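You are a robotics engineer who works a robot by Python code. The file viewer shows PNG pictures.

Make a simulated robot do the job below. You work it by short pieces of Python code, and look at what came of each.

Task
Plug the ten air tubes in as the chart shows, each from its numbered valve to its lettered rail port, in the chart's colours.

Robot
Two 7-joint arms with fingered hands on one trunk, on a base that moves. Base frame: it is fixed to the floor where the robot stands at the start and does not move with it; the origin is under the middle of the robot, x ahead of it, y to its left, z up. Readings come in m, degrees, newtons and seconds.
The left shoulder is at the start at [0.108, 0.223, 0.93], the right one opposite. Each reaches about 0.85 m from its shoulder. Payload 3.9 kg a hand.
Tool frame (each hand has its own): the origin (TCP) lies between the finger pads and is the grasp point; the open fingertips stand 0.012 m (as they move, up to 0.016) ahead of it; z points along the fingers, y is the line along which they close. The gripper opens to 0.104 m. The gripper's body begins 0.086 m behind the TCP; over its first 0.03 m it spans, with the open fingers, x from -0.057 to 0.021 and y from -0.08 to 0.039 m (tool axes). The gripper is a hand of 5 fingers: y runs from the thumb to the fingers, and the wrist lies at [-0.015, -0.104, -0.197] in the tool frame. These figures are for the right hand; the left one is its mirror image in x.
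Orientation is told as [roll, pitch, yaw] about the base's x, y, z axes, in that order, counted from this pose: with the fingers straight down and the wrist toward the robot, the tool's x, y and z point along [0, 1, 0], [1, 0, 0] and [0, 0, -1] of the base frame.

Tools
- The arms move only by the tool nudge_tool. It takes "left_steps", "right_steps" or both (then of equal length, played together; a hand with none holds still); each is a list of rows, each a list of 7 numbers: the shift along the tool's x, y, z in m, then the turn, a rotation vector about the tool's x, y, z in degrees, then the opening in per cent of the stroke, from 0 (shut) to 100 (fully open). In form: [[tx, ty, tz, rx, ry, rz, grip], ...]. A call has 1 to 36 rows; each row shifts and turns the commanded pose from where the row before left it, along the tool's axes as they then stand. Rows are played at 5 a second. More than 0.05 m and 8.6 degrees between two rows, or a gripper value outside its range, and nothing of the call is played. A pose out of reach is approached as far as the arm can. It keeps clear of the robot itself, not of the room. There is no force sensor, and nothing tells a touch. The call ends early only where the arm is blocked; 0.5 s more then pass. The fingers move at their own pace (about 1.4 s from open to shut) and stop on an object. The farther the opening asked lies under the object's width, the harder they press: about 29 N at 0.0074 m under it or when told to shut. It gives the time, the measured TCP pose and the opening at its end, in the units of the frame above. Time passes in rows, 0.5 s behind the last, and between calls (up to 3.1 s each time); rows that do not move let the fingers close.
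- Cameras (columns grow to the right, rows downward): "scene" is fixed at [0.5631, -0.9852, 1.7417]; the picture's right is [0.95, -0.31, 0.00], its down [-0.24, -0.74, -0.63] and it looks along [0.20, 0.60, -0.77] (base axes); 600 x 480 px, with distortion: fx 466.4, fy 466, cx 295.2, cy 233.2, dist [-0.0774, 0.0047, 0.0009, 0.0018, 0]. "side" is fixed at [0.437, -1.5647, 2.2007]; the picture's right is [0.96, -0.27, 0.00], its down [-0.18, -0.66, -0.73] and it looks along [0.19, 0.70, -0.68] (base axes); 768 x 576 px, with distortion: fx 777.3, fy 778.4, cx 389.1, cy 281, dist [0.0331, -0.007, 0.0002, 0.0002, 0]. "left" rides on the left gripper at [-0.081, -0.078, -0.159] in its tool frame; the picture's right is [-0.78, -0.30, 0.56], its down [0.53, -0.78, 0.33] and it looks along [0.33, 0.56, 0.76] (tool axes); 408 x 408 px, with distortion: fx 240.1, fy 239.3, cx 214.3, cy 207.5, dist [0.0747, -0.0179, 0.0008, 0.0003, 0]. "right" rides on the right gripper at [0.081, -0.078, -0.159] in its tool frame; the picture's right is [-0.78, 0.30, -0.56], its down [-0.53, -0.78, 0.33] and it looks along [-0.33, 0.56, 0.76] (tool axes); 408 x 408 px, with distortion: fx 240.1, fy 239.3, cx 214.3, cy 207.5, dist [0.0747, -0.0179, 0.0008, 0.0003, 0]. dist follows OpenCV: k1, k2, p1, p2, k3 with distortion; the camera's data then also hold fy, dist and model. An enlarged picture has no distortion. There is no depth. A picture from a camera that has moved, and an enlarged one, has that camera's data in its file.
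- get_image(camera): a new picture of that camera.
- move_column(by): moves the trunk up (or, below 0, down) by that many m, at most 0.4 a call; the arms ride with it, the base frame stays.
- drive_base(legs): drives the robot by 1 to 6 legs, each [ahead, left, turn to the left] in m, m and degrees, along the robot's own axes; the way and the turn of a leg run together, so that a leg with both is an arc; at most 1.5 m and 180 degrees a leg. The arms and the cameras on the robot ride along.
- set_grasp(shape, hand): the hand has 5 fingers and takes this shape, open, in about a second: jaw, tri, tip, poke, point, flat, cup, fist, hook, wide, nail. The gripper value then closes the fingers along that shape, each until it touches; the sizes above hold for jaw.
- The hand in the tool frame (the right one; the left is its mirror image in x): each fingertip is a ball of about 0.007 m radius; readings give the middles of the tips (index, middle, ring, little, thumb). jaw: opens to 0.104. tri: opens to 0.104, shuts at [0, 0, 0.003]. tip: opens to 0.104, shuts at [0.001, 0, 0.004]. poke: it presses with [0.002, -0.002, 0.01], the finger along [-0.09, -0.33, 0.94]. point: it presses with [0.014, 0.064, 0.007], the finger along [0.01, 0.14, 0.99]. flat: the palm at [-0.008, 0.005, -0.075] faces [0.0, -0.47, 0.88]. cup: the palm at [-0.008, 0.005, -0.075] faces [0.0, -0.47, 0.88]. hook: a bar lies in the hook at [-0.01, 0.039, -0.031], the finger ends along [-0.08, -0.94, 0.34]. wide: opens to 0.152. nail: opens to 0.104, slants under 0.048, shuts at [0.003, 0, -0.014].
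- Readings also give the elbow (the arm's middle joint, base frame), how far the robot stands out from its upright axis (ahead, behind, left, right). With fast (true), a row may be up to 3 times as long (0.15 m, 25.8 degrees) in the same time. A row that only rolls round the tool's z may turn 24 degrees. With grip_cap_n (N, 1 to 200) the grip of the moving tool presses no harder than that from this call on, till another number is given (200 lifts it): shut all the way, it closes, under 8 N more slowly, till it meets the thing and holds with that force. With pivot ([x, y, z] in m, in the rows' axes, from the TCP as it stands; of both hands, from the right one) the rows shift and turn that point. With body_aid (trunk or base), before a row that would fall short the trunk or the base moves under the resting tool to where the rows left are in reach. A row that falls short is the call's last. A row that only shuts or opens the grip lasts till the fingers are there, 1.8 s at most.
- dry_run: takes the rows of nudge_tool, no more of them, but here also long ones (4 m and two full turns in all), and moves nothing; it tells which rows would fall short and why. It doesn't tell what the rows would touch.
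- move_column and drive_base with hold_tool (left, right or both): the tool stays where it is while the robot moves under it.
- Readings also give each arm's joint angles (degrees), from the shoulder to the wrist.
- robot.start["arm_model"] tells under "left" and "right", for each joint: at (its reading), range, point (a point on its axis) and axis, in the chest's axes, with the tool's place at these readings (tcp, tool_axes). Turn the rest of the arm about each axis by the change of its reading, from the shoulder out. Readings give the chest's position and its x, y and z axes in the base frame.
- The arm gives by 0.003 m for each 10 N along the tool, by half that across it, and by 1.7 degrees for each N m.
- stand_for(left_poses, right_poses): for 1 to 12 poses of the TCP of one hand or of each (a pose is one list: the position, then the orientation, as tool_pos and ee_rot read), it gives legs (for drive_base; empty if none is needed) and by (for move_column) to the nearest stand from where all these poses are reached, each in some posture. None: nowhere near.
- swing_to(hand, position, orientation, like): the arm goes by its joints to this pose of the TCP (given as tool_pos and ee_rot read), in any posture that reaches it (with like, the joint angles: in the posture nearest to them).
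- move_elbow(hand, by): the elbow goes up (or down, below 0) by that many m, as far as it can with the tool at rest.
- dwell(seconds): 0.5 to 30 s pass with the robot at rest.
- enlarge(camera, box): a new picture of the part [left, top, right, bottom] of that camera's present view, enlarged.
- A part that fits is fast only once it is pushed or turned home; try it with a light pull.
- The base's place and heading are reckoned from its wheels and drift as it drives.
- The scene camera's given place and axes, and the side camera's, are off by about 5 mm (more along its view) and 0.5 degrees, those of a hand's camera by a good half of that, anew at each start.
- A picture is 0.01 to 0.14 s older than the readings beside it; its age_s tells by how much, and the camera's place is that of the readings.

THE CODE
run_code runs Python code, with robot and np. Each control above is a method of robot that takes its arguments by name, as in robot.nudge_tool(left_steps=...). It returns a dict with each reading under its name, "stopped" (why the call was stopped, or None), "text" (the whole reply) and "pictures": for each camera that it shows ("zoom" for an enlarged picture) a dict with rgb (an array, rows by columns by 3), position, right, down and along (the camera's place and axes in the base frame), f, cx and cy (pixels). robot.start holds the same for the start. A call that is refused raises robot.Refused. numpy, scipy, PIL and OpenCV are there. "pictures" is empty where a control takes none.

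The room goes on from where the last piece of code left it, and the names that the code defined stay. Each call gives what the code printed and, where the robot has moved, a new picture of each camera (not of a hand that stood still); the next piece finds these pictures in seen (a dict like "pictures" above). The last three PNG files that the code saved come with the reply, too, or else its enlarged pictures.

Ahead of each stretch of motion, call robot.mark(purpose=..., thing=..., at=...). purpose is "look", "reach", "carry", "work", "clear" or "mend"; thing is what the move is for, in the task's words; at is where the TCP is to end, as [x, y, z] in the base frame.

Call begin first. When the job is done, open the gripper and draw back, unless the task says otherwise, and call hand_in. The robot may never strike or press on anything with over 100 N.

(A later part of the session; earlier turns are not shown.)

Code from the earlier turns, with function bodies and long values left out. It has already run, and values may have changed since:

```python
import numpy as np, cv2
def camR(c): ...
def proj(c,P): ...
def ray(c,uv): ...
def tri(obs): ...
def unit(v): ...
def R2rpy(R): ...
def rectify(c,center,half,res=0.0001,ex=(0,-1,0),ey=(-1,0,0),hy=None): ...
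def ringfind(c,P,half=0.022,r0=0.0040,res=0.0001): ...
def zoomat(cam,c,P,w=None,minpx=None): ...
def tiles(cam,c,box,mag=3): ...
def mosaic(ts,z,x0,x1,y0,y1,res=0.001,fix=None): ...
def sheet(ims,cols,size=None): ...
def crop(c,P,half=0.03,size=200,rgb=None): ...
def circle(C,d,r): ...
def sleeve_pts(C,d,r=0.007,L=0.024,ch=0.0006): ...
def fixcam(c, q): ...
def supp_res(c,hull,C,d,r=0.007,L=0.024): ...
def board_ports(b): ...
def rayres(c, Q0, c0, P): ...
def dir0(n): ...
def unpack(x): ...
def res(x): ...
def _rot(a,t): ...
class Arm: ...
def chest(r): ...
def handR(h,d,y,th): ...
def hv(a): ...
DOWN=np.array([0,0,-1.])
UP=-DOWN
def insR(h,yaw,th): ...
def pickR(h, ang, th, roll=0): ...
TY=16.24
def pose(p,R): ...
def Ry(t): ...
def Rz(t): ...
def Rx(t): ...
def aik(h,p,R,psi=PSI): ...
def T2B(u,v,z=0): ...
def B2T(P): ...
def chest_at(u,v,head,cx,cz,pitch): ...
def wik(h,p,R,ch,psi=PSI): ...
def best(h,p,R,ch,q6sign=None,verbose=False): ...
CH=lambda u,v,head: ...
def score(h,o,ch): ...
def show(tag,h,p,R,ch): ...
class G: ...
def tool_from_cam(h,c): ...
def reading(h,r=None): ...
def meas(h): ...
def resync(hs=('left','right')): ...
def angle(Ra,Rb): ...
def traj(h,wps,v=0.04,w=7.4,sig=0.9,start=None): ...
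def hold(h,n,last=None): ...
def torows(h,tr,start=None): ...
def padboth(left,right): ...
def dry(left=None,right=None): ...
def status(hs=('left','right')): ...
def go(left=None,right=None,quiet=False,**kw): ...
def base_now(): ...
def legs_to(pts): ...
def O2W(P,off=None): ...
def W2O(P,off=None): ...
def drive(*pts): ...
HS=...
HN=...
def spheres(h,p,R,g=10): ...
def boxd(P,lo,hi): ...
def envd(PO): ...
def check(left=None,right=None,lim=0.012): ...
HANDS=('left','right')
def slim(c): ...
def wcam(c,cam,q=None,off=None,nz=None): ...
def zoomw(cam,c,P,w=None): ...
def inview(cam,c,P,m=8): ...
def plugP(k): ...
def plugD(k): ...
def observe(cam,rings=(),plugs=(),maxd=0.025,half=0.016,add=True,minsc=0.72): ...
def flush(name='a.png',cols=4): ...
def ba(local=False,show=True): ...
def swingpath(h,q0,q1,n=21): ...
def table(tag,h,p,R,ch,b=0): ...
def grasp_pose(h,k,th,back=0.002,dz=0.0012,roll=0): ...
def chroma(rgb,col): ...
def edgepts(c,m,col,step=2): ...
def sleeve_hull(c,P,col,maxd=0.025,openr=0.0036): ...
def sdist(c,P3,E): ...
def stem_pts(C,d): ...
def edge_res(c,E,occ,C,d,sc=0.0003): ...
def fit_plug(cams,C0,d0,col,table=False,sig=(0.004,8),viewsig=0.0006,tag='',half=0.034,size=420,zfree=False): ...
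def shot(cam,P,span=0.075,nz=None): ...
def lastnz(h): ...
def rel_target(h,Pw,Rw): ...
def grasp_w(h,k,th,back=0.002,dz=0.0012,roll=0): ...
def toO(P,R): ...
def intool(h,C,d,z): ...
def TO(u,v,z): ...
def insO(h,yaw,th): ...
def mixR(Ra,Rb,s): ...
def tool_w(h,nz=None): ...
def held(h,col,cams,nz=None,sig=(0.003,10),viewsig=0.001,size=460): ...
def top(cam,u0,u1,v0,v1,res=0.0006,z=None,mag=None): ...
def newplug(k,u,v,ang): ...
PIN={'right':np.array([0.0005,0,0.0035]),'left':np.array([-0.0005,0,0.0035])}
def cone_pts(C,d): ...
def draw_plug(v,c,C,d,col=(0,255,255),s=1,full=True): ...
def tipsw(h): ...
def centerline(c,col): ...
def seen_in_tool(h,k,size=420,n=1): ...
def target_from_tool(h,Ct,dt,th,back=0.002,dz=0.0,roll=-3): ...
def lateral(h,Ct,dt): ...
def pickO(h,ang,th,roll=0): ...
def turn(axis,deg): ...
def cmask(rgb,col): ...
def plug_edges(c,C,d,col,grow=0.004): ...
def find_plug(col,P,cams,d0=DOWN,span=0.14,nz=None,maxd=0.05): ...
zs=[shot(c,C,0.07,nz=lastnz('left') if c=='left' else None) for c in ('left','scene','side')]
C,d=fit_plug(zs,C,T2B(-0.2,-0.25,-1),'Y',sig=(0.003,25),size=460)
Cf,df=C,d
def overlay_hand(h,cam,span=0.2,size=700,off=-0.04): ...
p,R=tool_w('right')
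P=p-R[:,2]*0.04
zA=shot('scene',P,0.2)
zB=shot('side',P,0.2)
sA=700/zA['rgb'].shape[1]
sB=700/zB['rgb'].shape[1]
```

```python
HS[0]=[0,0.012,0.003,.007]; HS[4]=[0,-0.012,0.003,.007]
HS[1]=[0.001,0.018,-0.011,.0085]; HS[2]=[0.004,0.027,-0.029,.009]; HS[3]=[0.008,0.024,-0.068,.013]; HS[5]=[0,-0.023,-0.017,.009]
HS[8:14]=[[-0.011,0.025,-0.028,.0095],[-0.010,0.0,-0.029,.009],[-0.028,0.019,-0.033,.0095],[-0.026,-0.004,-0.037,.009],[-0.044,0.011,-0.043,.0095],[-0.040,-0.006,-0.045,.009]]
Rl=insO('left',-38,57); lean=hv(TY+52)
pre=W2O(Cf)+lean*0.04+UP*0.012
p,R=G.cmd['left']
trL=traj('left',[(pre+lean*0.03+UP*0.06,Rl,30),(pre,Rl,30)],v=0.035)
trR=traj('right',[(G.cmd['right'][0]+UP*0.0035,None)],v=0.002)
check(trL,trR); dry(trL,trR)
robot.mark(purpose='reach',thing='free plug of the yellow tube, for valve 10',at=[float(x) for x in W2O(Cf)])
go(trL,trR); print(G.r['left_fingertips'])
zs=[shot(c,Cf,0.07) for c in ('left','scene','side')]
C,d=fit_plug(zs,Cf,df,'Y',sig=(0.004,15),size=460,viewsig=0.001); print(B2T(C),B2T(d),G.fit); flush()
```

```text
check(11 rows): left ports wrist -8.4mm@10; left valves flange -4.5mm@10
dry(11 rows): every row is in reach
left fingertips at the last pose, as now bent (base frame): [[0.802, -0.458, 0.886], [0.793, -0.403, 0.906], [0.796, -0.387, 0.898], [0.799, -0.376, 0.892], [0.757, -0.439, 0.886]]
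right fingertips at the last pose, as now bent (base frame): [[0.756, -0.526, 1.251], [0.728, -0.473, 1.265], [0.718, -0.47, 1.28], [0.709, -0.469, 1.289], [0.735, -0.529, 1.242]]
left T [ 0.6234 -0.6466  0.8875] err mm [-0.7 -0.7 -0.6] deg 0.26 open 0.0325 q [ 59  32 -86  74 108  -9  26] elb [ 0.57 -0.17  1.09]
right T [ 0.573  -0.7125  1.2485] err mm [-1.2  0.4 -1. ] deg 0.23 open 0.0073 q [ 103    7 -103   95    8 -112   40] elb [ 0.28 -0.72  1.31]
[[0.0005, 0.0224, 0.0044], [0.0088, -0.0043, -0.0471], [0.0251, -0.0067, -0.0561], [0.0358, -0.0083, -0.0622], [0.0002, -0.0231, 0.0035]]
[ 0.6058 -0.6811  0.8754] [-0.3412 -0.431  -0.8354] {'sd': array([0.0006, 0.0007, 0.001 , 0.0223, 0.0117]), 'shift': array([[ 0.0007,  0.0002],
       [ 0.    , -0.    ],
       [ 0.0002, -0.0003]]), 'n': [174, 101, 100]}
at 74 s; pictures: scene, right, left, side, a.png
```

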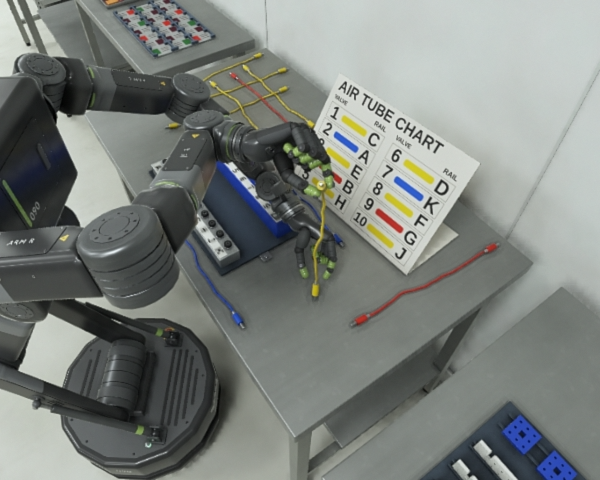

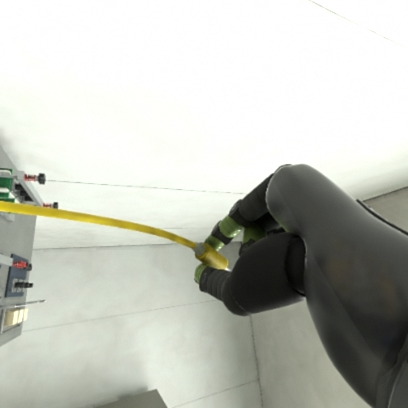

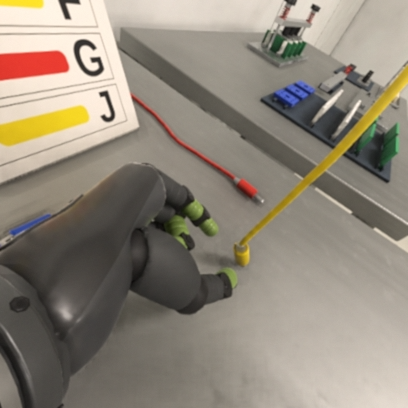

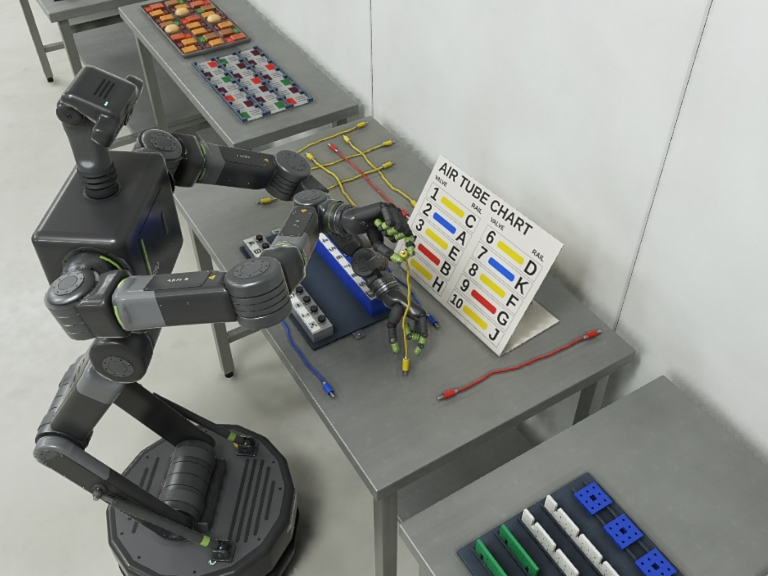

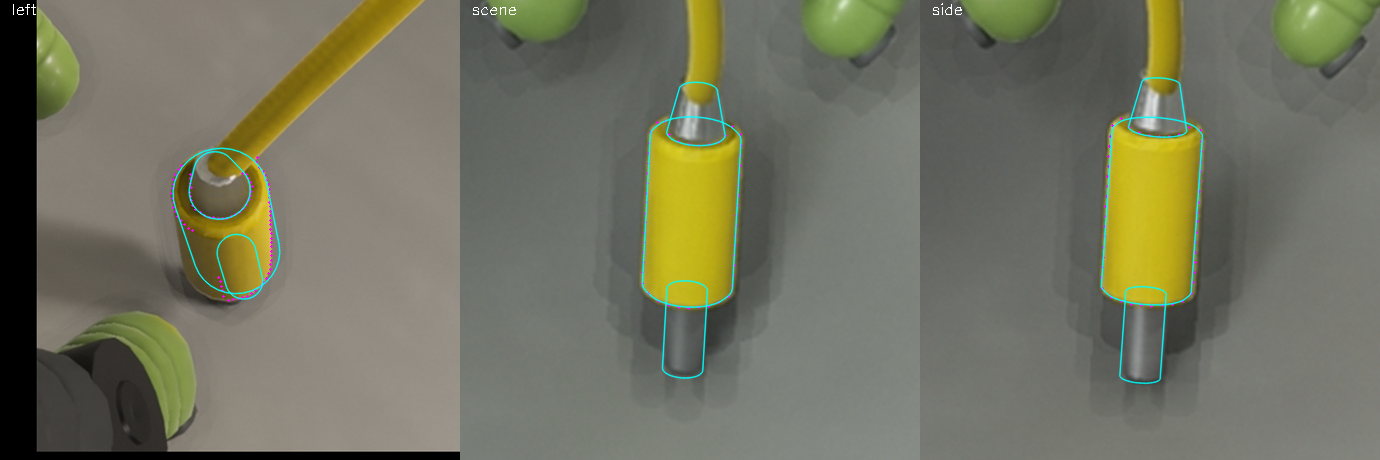

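```python
src=open('lib7.py').read()
src=src.replace("""or 'clear')\n""","""or 'clear')\n    return worst\n""")
i=src.index('def check('); exec(src[i:]); open('lib7.py','w').write(src)
def safe(left=None,right=None,tol=0.0,allow=(),**kw):
    w=check(left,right)
    for k,v in w.items():
        lim=0.015 if k[0]=='both' else (-0.0035 if (k[1]=='table' and k[2]=='tips') else tol)
        if v[0]<lim and (k[1] not in allow): raise RuntimeError('clearance %s %s'%(k,v))
    d,n=padboth(left,right); k=int(np.ceil(n/36)); dd={h:(t[k-1::k] if n%k==0 else t[k-1::k]+[t[-1]]) for h,t in d.items()}
    o=robot.dry_run(**{h+'_steps':torows(h,t) for h,t in dd.items()})
    if not o['text'].startswith('every row is in reach'): raise RuntimeError(o['text'])
    return go(left,right,**kw)
go(right=traj('right',[(G.cmd['right'][0]+UP*0.006,None)],v=0.003)+hold('right',0))
def cmask(rgb,col):
    f=cv2.GaussianBlur(rgb.astype(np.float32),(0,0),0.8); r,g,b=f[...,0],f[...,1],f[...,2]
    if col=='Y': s=(np.minimum(r,g)-b)/(np.maximum(r,g)+20); m=(((s>0.42)|((s>0.3)&(r>225)))&(r>g*0.97))|((s>0.2)&(r>g*1.07)&(r>150))|((s>0.28)&(r>g*1.16))
    elif col=='R': s=(r-np.maximum(g,b))/(r+20); m=(s>0.43)|((s>0.25)&(r>200))
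    else: s=(b-r)/(b+20); m=((s>0.45)|((s>0.25)&(b>200)))&(b>g*1.12)&(b>55)
    return m.astype(np.uint8)
for i in range(2):
    zs=[shot(c,C,0.07) for c in ('left','scene','side')]
    C,d=fit_plug(zs,C,unit(d+DOWN*(1-i)),'Y',sig=(0.004,15),size=460,viewsig=0.001); print(B2T(C),B2T(d),G.fit)
flush(cols=3)
```

```text
right T [ 0.5718 -0.7138  1.2536] err mm [-1.9 -1.2 -1.9] deg 0.26 open 0.0073 q [ 104    7 -103   95    8 -112   39] elb [ 0.28 -0.72  1.31]
[ 0.6012 -0.687   0.8774] [-0.1367 -0.1598 -0.9776] {'sd': array([0.0006, 0.0007, 0.0009, 0.0133, 0.0079]), 'shift': array([[ 0.0003,  0.0003],
       [-0.0001, -0.0004],
       [ 0.    , -0.0007]]), 'n': [213, 101, 101]}
[ 0.601  -0.6874  0.8775] [-0.1365 -0.1597 -0.9777] {'sd': array([0.0006, 0.0007, 0.0009, 0.0133, 0.0079]), 'shift': array([[ 0.0006,  0.0001],
       [ 0.    , -0.0003],
       [-0.    , -0.0006]]), 'n': [218, 100, 101]}
at 75 s; pictures: scene, right, side, a.png
```

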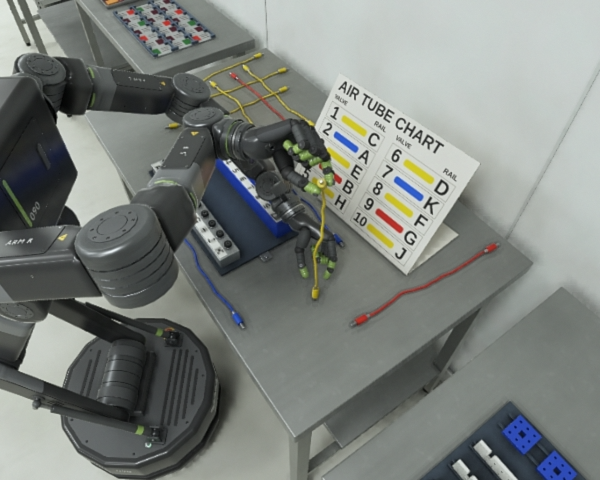

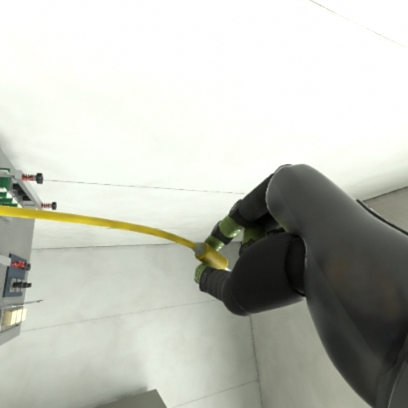

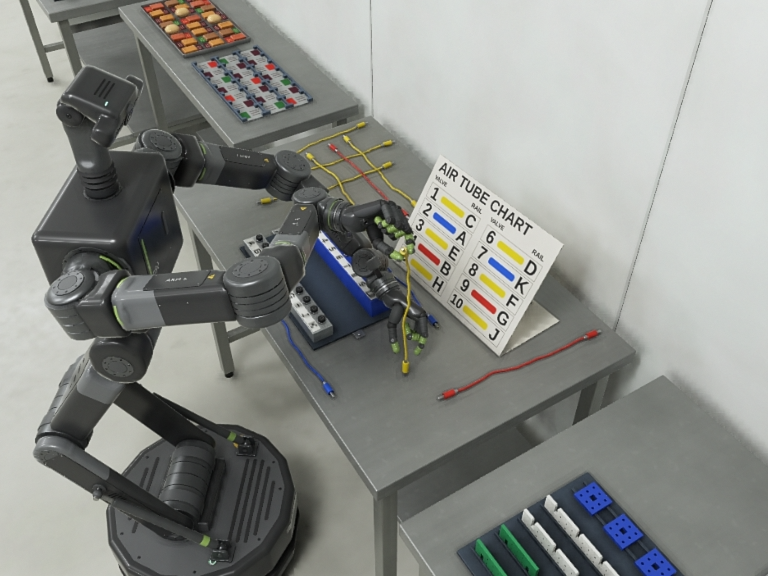

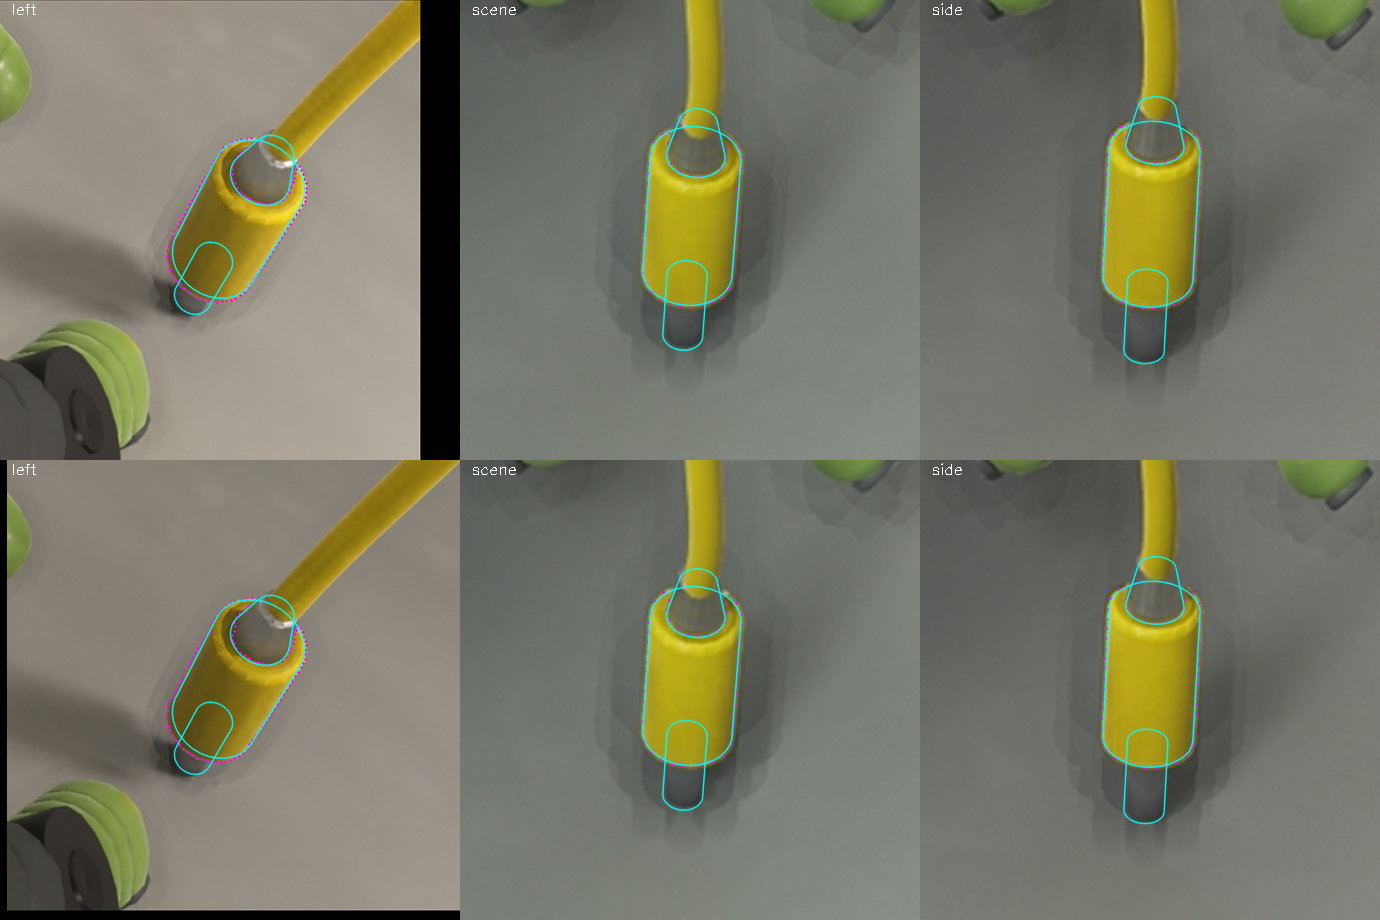

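```python
G.rb,G.Lb=G.rs,G.Ls; G.rs,G.Ls=0.007,0.0256; G.zt=G.zp-G.rs
src=open('lib8.py').read()
src=src.replace("add('zp',[G.zp,G.rs,G.Ls],0.001)","add('zp',[G.zp,G.rb,G.Lb],0.001)").replace("get(x,'zp',(G.zp,G.rs,G.Ls))","get(x,'zp',(G.zp,G.rb,G.Lb))").replace("G.zp,G.rs,G.Ls=x[s]; G.zt=G.zp-G.rs","G.zp,G.rb,G.Lb=x[s]; G.zt=G.zp-G.rs")
src=src.replace("rob(sdist(cw,sleeve_pts(C,np.array([np.cos(p[2]),np.sin(p[2]),0]),rs,Ls),o[3][1])*","rob((sdist(cw,sleeve_pts(C,np.array([np.cos(p[2]),np.sin(p[2]),0]),G.rs,G.Ls),o[3][1])+0.7)*")
open('lib8.py','w').write(src); exec(src)
def edge_res(c,E,occ,C,d,sc=0.0003):
    mpp=((C-c['position'])@camR(c)[2])/c['f']; s=sdist(c,sleeve_pts(C,d,G.rs,G.Ls),E)
    fr=cone_pts(C,d) if (C-c['position'])@d>0 else stem_pts(C,d)
    s=(np.maximum(s,-sdist(c,fr,E))+0.7)*mpp/sc
    r=np.where(s>0,np.sqrt(2*np.log1p(s*s/2)),-np.sqrt(s*s/(1+s*s))*np.where(occ,0.4,1))
    return r*np.sqrt(min(1,60/len(E)))
G.Lstem=0.0127
def multi(h,col,C,d,cams,sig=(0.004,10),size=460,viewsig=0.001,nz=None):
    zs=[z for z in (shot(c,C,0.07,nz=nz if c==h else None) for c in cams) if z is not None]
    C,d=fit_plug(zs,C,d,col,sig=sig,size=size,viewsig=viewsig,tag=h)
    i=[z['name'] for z in zs].index(h); Ct,dt=intool(h,C,d,fixcam(zs[i],np.r_[G.fit['shift'][i],0,0,0,0]))
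    print(h,'plug T',B2T(C),'dir',B2T(d).round(3),'tool',(Ct*1000).round(1),'theta %.1f side %.1f'%(np.degrees(np.arctan2(abs(dt[0]),dt[2])),np.degrees(np.arcsin(dt[1]))),'shift',(G.fit['shift']*1000).round(1).tolist(),G.fit['n'])
    return C,d,Ct,dt
C,d,Ct,dt=multi('left','Y',C,d,('left','scene','side'))
p,R=G.cmd['left']; Co=p+R@Ct; do=R@dt
Rg=handR('left',do,R[:,1],46); e=unit(np.cross(Rg[:,1],do)); e=e if e@Rg[:,2]>0 else -e
pg=Co-do*0.002+e*0.0005-Rg@PIN['left']
trL=traj('left',[(pg,Rg,26)],v=0.015)
safe(left=trL,allow=('ports','valves'))
C,d,Ct,dt=multi('left','Y',C,d,('left','scene','side')); lateral('left',Ct,dt); flush(cols=3)
```

```text
left plug T [ 0.6012 -0.6873  0.8771] dir [-0.131 -0.153 -0.98 ] tool [-14.    1.2  41. ] theta 45.2 side -0.6 shift [[0.4, 0.1], [0.1, -0.1], [0.0, -0.4]] [220, 104, 103]
check(6 rows): left valves wrist -5.9mm@5; left ports wrist -13.9mm@5; left table lpip 6.4mm@5
left T [ 0.6009 -0.677   0.8814] err mm [-0.9  0.4  0.4] deg 0.23 open 0.0271 q [ 61  27 -90  71 106  -5  31] elb [ 0.57 -0.2   1.09]
left plug T [ 0.6009 -0.6868  0.8765] dir [-0.143 -0.161 -0.977] tool [ 2.4 -0.3  6.1] theta 45.6 side -0.3 shift [[-0.1, -0.6], [-0.4, -0.1], [-0.4, -0.1]] [190, 104, 106]
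  plug against the tips: outward 0.6, along 3.6, across 0.2 mm
at 77 s; pictures: scene, left, side, a.png
```

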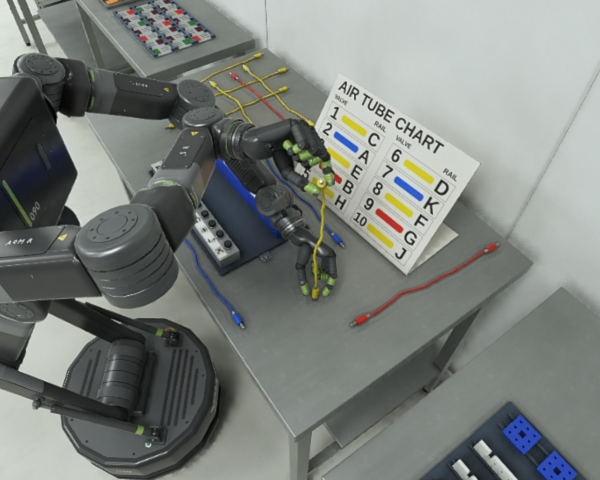

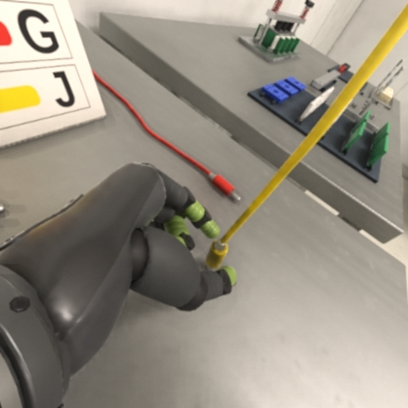

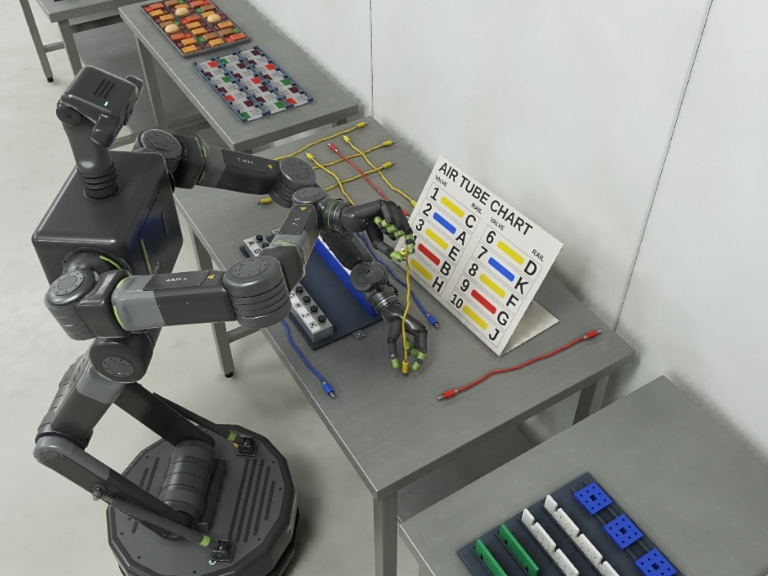

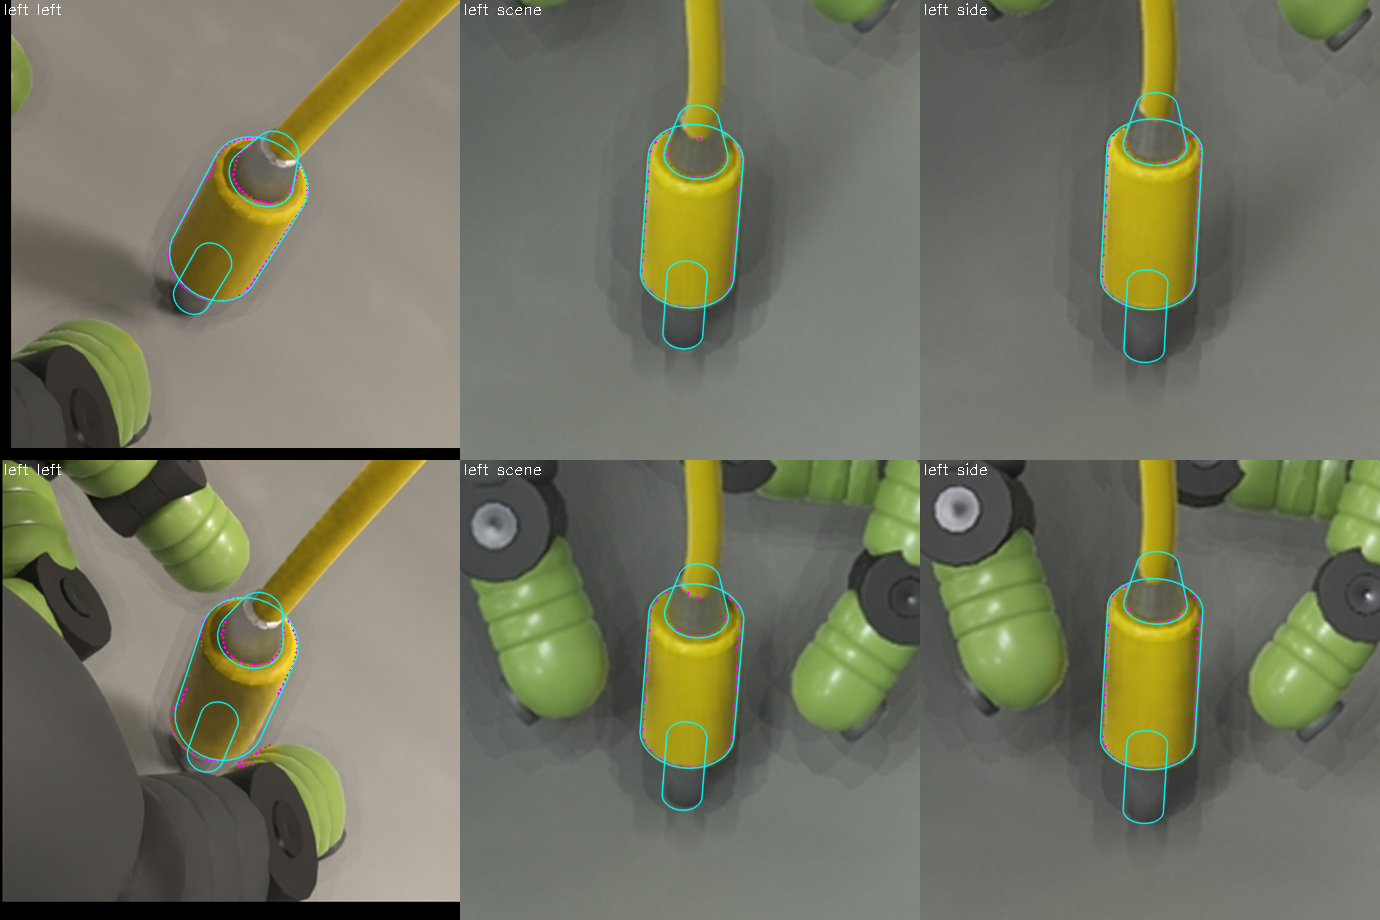

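```python
HS[19,3]=0.056; HS[18,3]=0.040
go(left=[(*G.cmd['left'],0)]*4,grip_cap_n=10); print(G.r['left_fingertips'])
C,d,Ct,dt=multi('left','Y',C,d,('left','scene','side')); lateral('left',Ct,dt); G.inh['left']=(Ct,dt)
held('right','Y',['right','side','scene'],size=460); lateral('right',*G.inh['right']); flush(cols=3)
```

```text
left T [ 0.6011 -0.6773  0.8809] err mm [-0.6  0.2 -0.1] deg 0.24 open 0.0108 q [ 61  27 -90  70 106  -5  31] elb [ 0.57 -0.2   1.09]
[[-0.0011, 0.0123, 0.0039], [0.0087, -0.0035, -0.0567], [0.0257, -0.0058, -0.064], [0.0368, -0.0062, -0.0705], [-0.0003, -0.0106, 0.0032]]
left plug T [ 0.6007 -0.6917  0.8766] dir [-0.057 -0.02  -0.998] tool [-0.5  2.5  9. ] theta 55.1 side -1.4 shift [[-0.3, -0.2], [-0.3, 0.0], [-0.2, -0.2]] [164, 98, 100]
  plug against the tips: outward 4.4, along 3.2, across 1.7 mm
right in hand [-1.3 -1.7  2.5] theta 99.7 side 6.4 dirT [-0.38   0.024  0.925] sd [0.6 1.3 1.1 2.7 1.4] shift [[-1.0, 0.3], [-0.5, -0.9], [-0.1, -0.3]] [175, 95, 49]
  plug against the tips: outward -0.9, along 1.9, across 1.2 mm
at 79 s; pictures: scene, left, side, a.png
```

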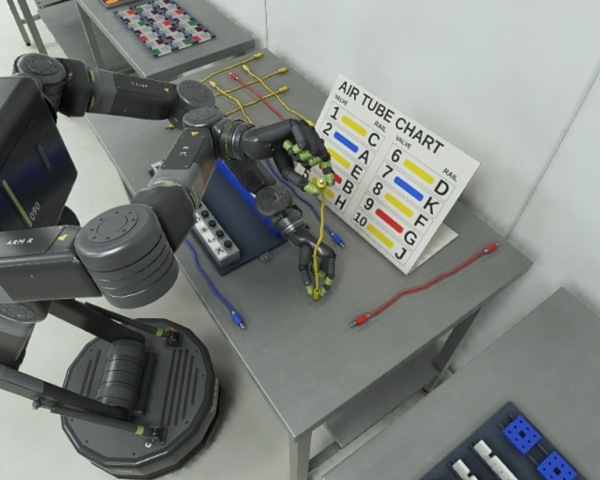

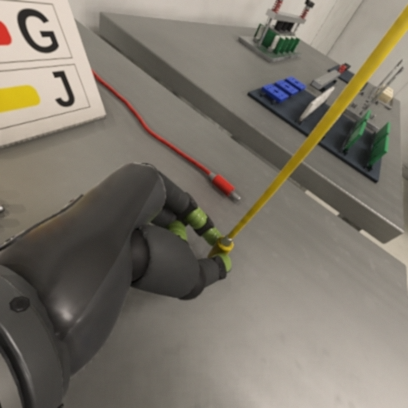

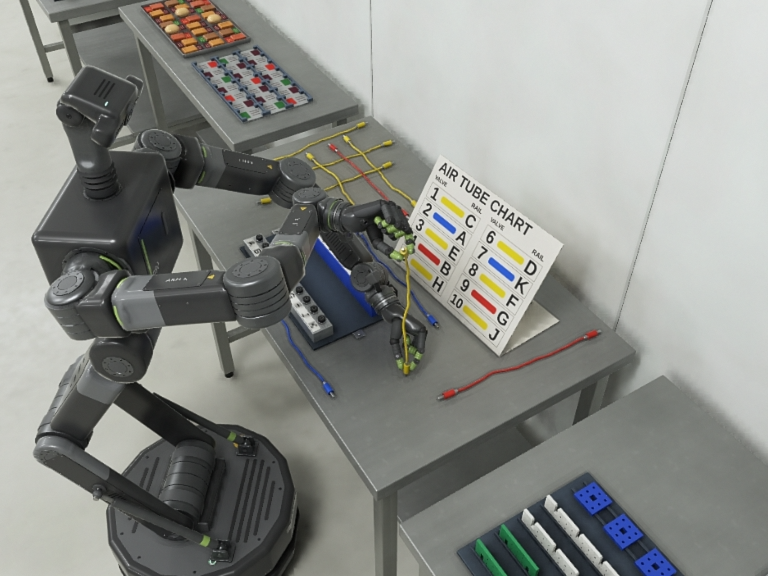

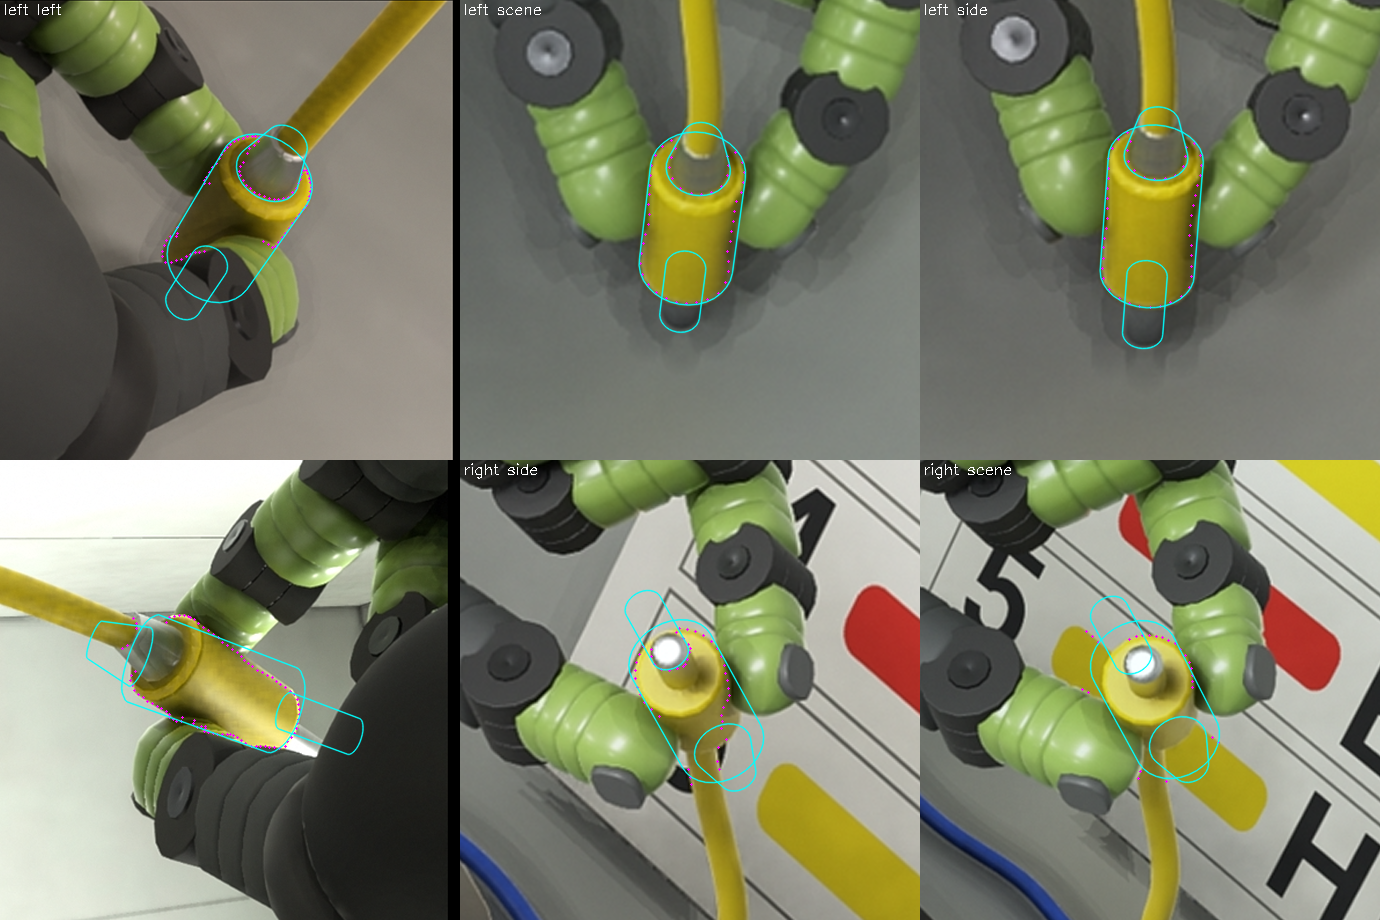

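```python
G.inh['right']=(np.array([-0.0008,-0.0034,0.003]),unit([-0.94,0.1,0.33]))
p,R=G.cmd['left']; do=R@dt; e=unit(np.cross(R[:,1],do)); e=e if e@R[:,2]>0 else -e
robot.mark(purpose='mend',thing='deeper pinch on the plug for valve 10',at=[float(x) for x in p+e*0.005])
go(left=[(p,R,21),(p,R,21),(p+e*0.002,R,21),(p+e*0.005+do*0.001,R,21)])
C,d,Ct,dt=multi('left','Y',C,d,('left','scene','side'),size=600); lateral('left',Ct,dt); print(G.r['left_fingertips']); flush(cols=3)
```

```text
left T [ 0.5985 -0.6818  0.8801] err mm [ 0.1 -0.2 -0.2] deg 0.21 open 0.0223 q [ 61  26 -91  70 106  -5  32] elb [ 0.57 -0.21  1.09]
left plug T [ 0.5996 -0.6916  0.8768] dir [-0.06  -0.065 -0.996] tool [1.2 0.7 4.7] theta 53.0 side 0.2 shift [[-0.2, -0.5], [-0.3, -0.1], [-0.4, -0.2]] [189, 98, 100]
  plug against the tips: outward 0.7, along 2.1, across 1.4 mm
[[-0.0002, 0.018, 0.0035], [0.0093, -0.0045, -0.0476], [0.0252, -0.0068, -0.0567], [0.0365, -0.008, -0.0618], [0.0001, -0.0194, 0.0023]]
at 81 s; pictures: scene, left, side, a.png
```

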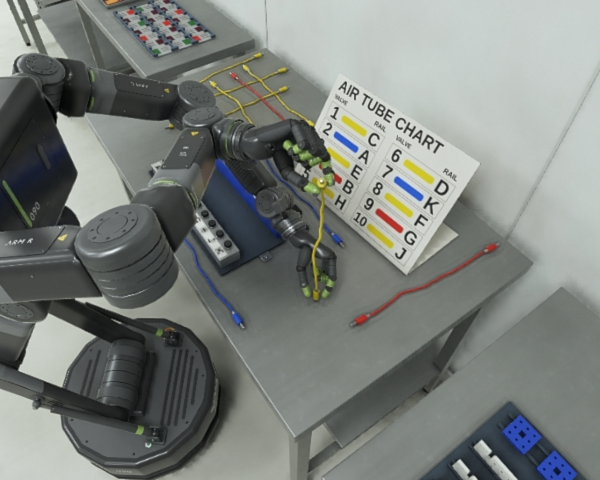

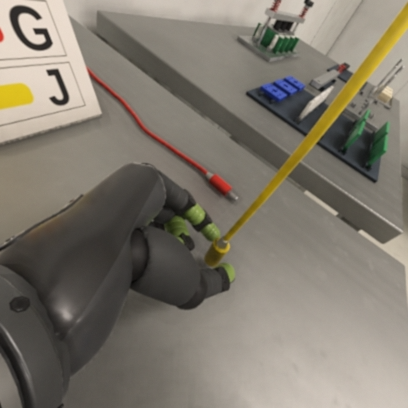

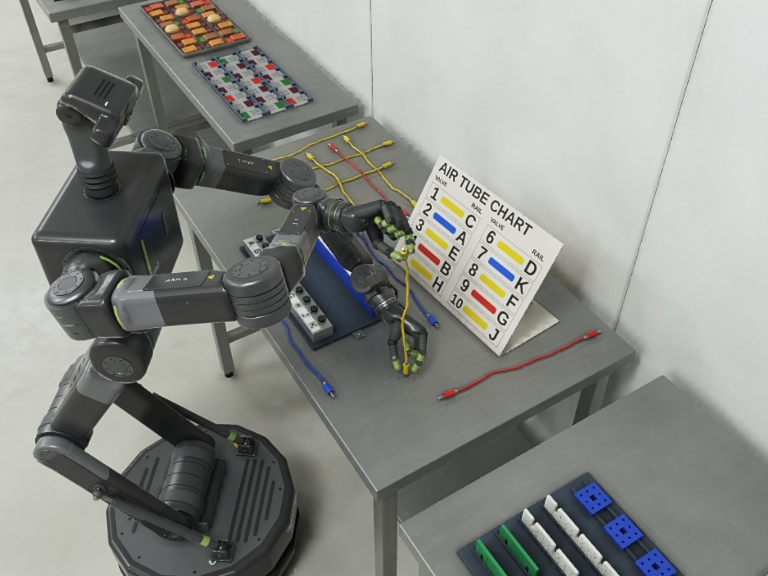

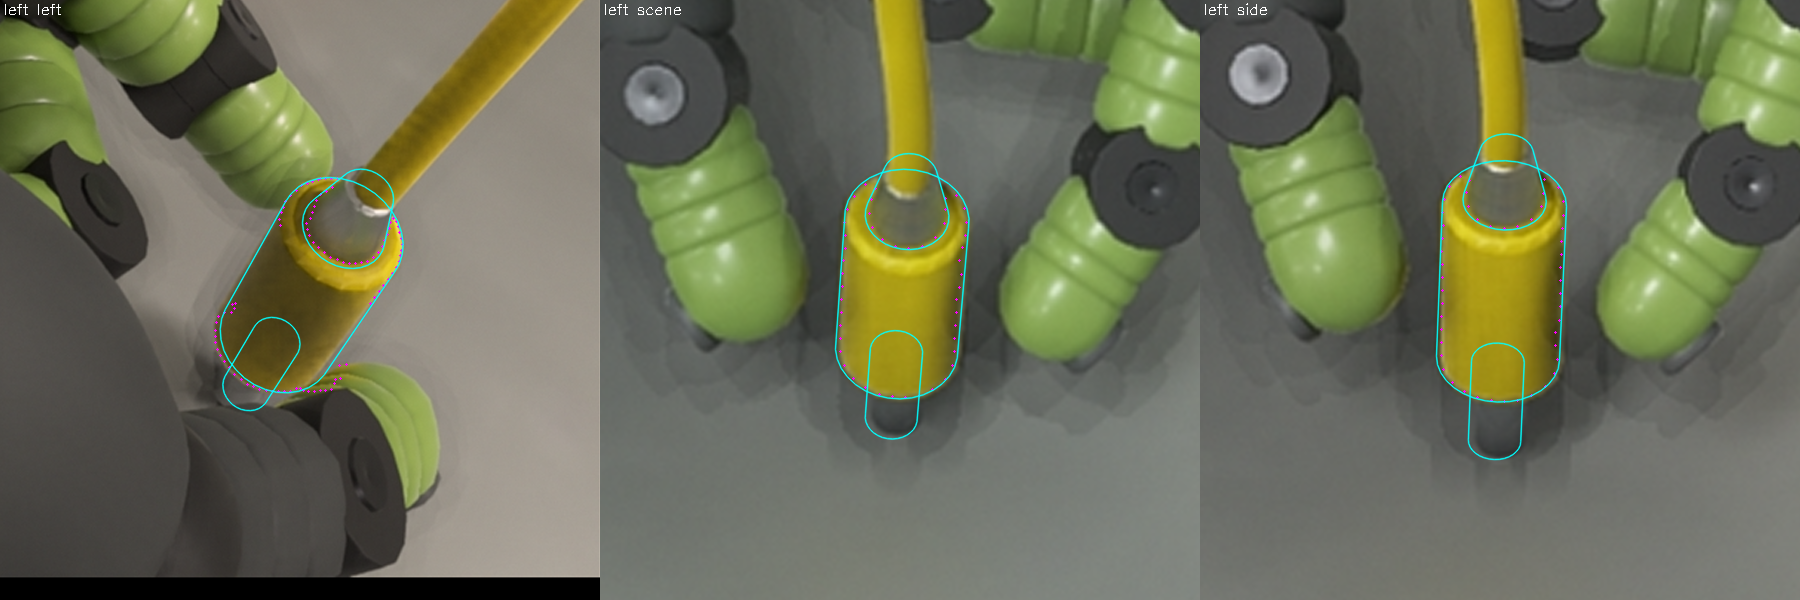

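```python
cl,cs_,cd=G.last[-3:]
I,e1=tri([(cl,(278,152)),(cs_,(455,305)),(cd,(452,305))]); T,e2=tri([(cl,(372,440)),(cs_,(148,283)),(cd,(147,272))])
for n,P,ee in (('index',I,e1),('thumb',T,e2)):
    Pt,_=intool('left',P,d,cl); print(n,(Pt*1000).round(1),ee*1000)
et=unit(np.cross([0,1,0],dt)); et=et if et[2]>0 else -et
print('plug outward of index, thumb',[((Ct-intool('left',P,d,cl)[0])@et*1000).round(1) for P in (I,T)])
```

```text
index [-0.2 18.2  5.9] [0.2848 0.1192 0.1733]
thumb [  0.3 -17.2   5.7] [1.0035 0.5169 0.5028]
plug outward of index, thumb [np.float64(-1.8), np.float64(-1.3)]
at 81 s; pictures: none, as the robot has not moved
```

```python
p,R=G.cmd['left']; p2=p+e*0.002+R[:,1]*0.001
go(left=[(p2,R,21),(p2,R,21)]+[(p2,R,0)]*4,grip_cap_n=5,quiet=True)
go(left=[(p2,R,0)]*2,grip_cap_n=10); print(G.r['t'],G.r['left_fingertips'])
C,d,Ct,dt=multi('left','Y',C,d,('left','scene','side'),size=600); lateral('left',Ct,dt); G.inh['left']=(Ct,dt); flush(cols=3)
```

```text
left T [ 0.5984 -0.684   0.8803] err mm [ 0.4 -0.1 -0. ] deg 0.20 open 0.0093 q [ 62  26 -92  70 106  -5  32] elb [ 0.57 -0.21  1.09]
84.5 [[-0.0011, 0.0106, 0.004], [0.0082, -0.0013, -0.0582], [0.0241, -0.004, -0.0651], [0.0368, -0.0063, -0.0705], [0.0005, -0.0121, 0.0022]]
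left plug T [ 0.6012 -0.691   0.8772] dir [-0.073 -0.088 -0.993] tool [2.7 0.8 1.5] theta 51.4 side 0.4 shift [[0.1, 0.0], [-0.1, 0.1], [-0.0, -0.1]] [183, 72, 67]
  plug against the tips: outward -3.1, along 1.4, across 1.5 mm
at 85 s; pictures: scene, left, side, a.png
```

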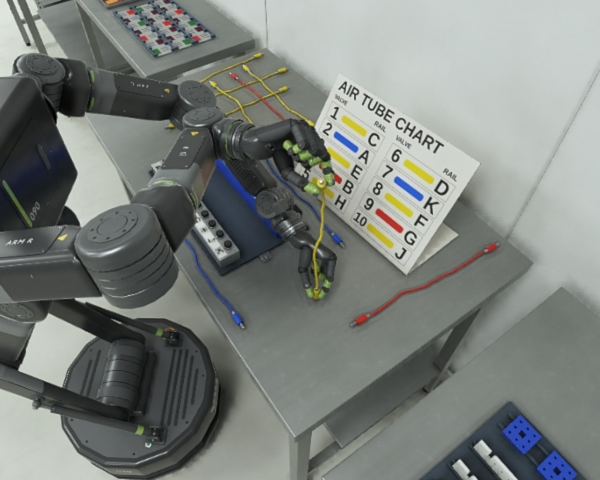

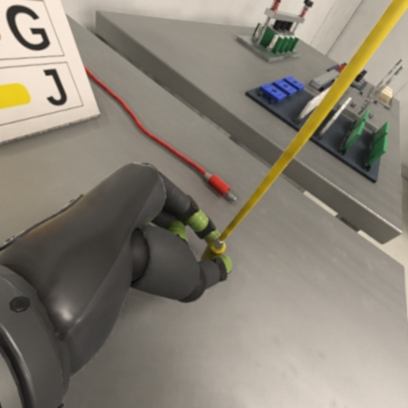

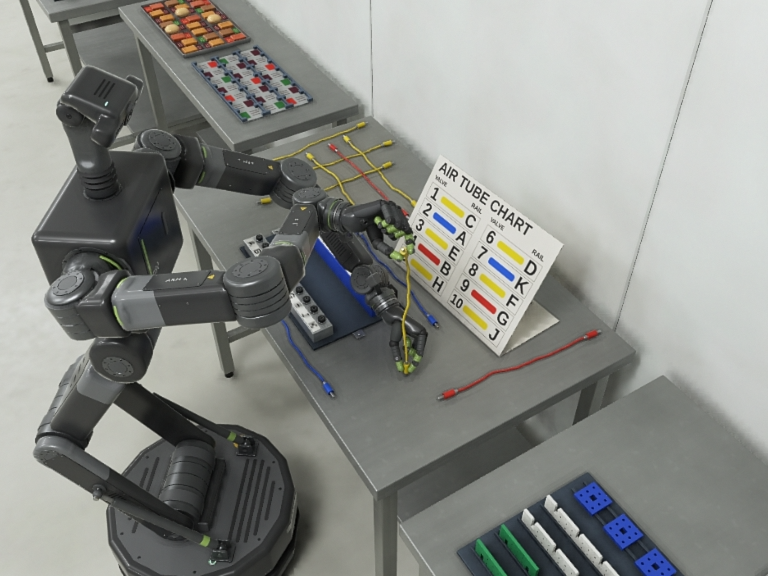

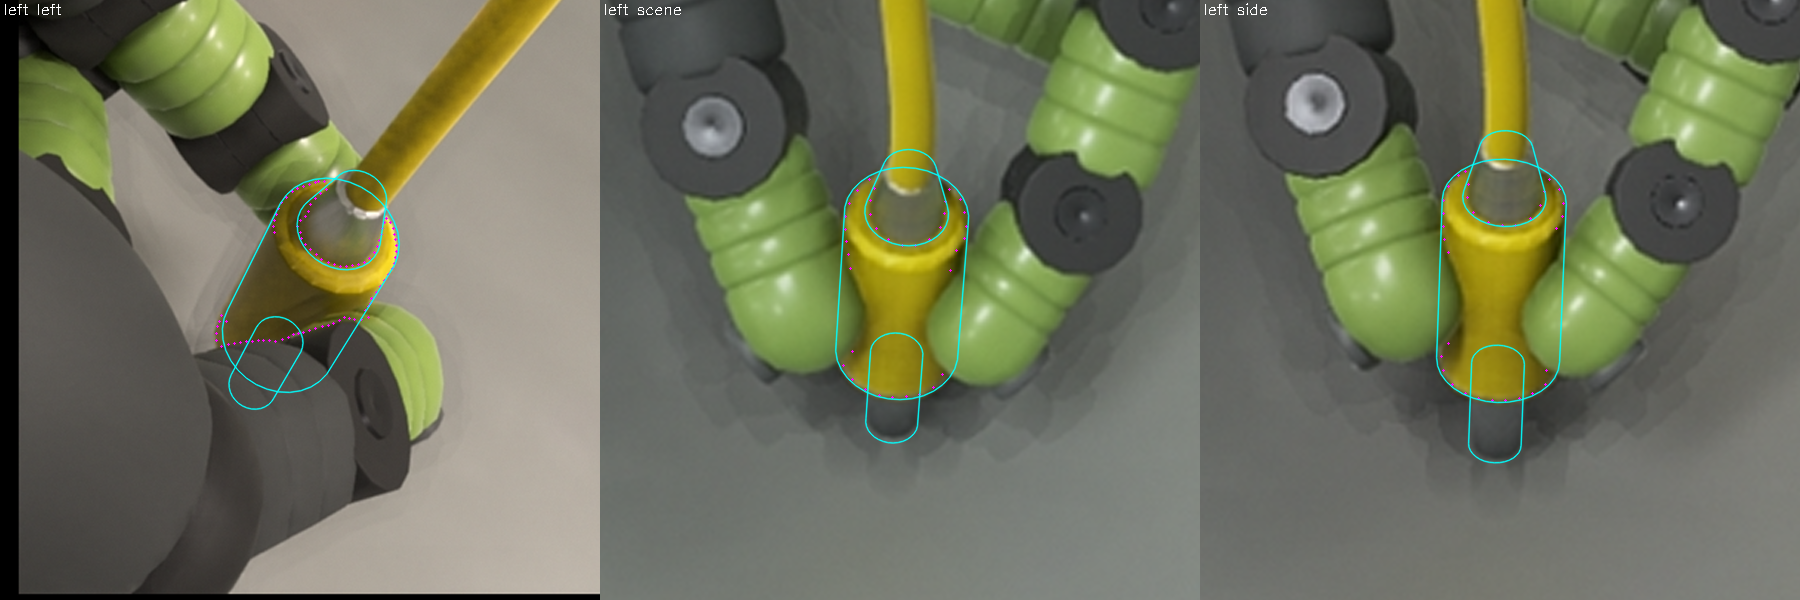

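```python
def base_T(u,v,hd): return T2B(u,v),Rz(np.radians(TY+hd))
def via_stand(stand,P,R):
    """world pose at a later stand -> the same pose relative to the robot, now, in the reckoned frame"""
    b,Rb=base_T(*stand); x,y,a=G.r['robot x, y, heading']; Rn=Rz(np.radians(a))
    return np.array([x,y,0])+Rn@Rb.T@(P-b),Rn@Rb.T@R
def ins_w(h,port,yaw,gap,lean=0,inh=None):
    """tool pose (world) with the held plug upright, its stem tip 'gap' above the port; lean tips the plug's top to the right"""
    Ct,dt=G.inh[h] if inh is None else inh
    yt=unit(np.array([0,1.,0])-dt*dt[1]); A=np.c_[dt,yt,np.cross(dt,yt)]; yw=hv(TY+yaw); Bm=np.c_[DOWN,yw,np.cross(DOWN,yw)]
    R=Bm@A.T; C=G.po[port]+UP*(gap+G.Lstem+G.Ls/2)
    R=turn(hv(TY),lean)@R
    return C-R@Ct,R
ST=(0.11,-0.20,-30)
pl,Rl=via_stand(ST,*ins_w('left','10',-38,0.06,lean=18)); pr,Rr=via_stand(ST,*ins_w('right','J',-80,0.075,lean=18))
print(B2T(pl),B2T(pr))
p,R=G.cmd['left']; trL=traj('left',[(p+UP*0.04,R,0,0.015),(p+UP*0.09+(pl-p)*[0.3,0.3,0],mixR(R,Rl,0.4),0,0.009),(pl,Rl,0,0.009)])
p,R=G.cmd['right']; Rm=pickO('right',-140,70,-12)
trR=traj('right',[(TO(0.50,-0.72,1.16),Rm),(pr+(TO(-0.01,-0.04,0.04)-TO(0,0,0)),mixR(Rm,Rr,0.7)),(pr,Rr)])
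print(len(trL),len(trR)); check(trL,trR); dry(trL,trR)
dd,n=padboth(trL,trR); print([round(np.linalg.norm(a[0]-b[0]),2) for a,b in zip(dd['left'],dd['right'])])
```

```text
[ 0.6652 -0.6586  1.0122] [ 0.5128 -0.6107  1.0023]
19 26
check(26 rows): left table lpip 7.5mm@0; left valves wrist 7.2mm@0; left ports wrist 0.9mm@0
dry(26 rows): every row is in reach
left fingertips at the last pose, as now bent (base frame): [[0.83, -0.453, 1.008], [0.846, -0.412, 1.053], [0.851, -0.394, 1.049], [0.854, -0.382, 1.046], [0.812, -0.442, 1.013]]
right fingertips at the last pose, as now bent (base frame): [[0.668, -0.448, 0.998], [0.608, -0.463, 1.009], [0.595, -0.462, 0.997], [0.585, -0.458, 0.989], [0.658, -0.427, 1.006]]
[np.float64(0.37), np.float64(0.36), np.float64(0.34), np.float64(0.31), np.float64(0.3), np.float64(0.28), np.float64(0.26), np.float64(0.25), np.float64(0.24), np.float64(0.23), np.float64(0.21), np.float64(0.2), np.float64(0.19), np.float64(0.19), np.float64(0.18), np.float64(0.18), np.float64(0.17), np.float64(0.17), np.float64(0.17), np.float64(0.16), np.float64(0.16), np.float64(0.16), np.float64(0.16), np.float64(0.16), np.float64(0.16), np.float64(0.16)]
at 85 s; pictures: scene, side
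```

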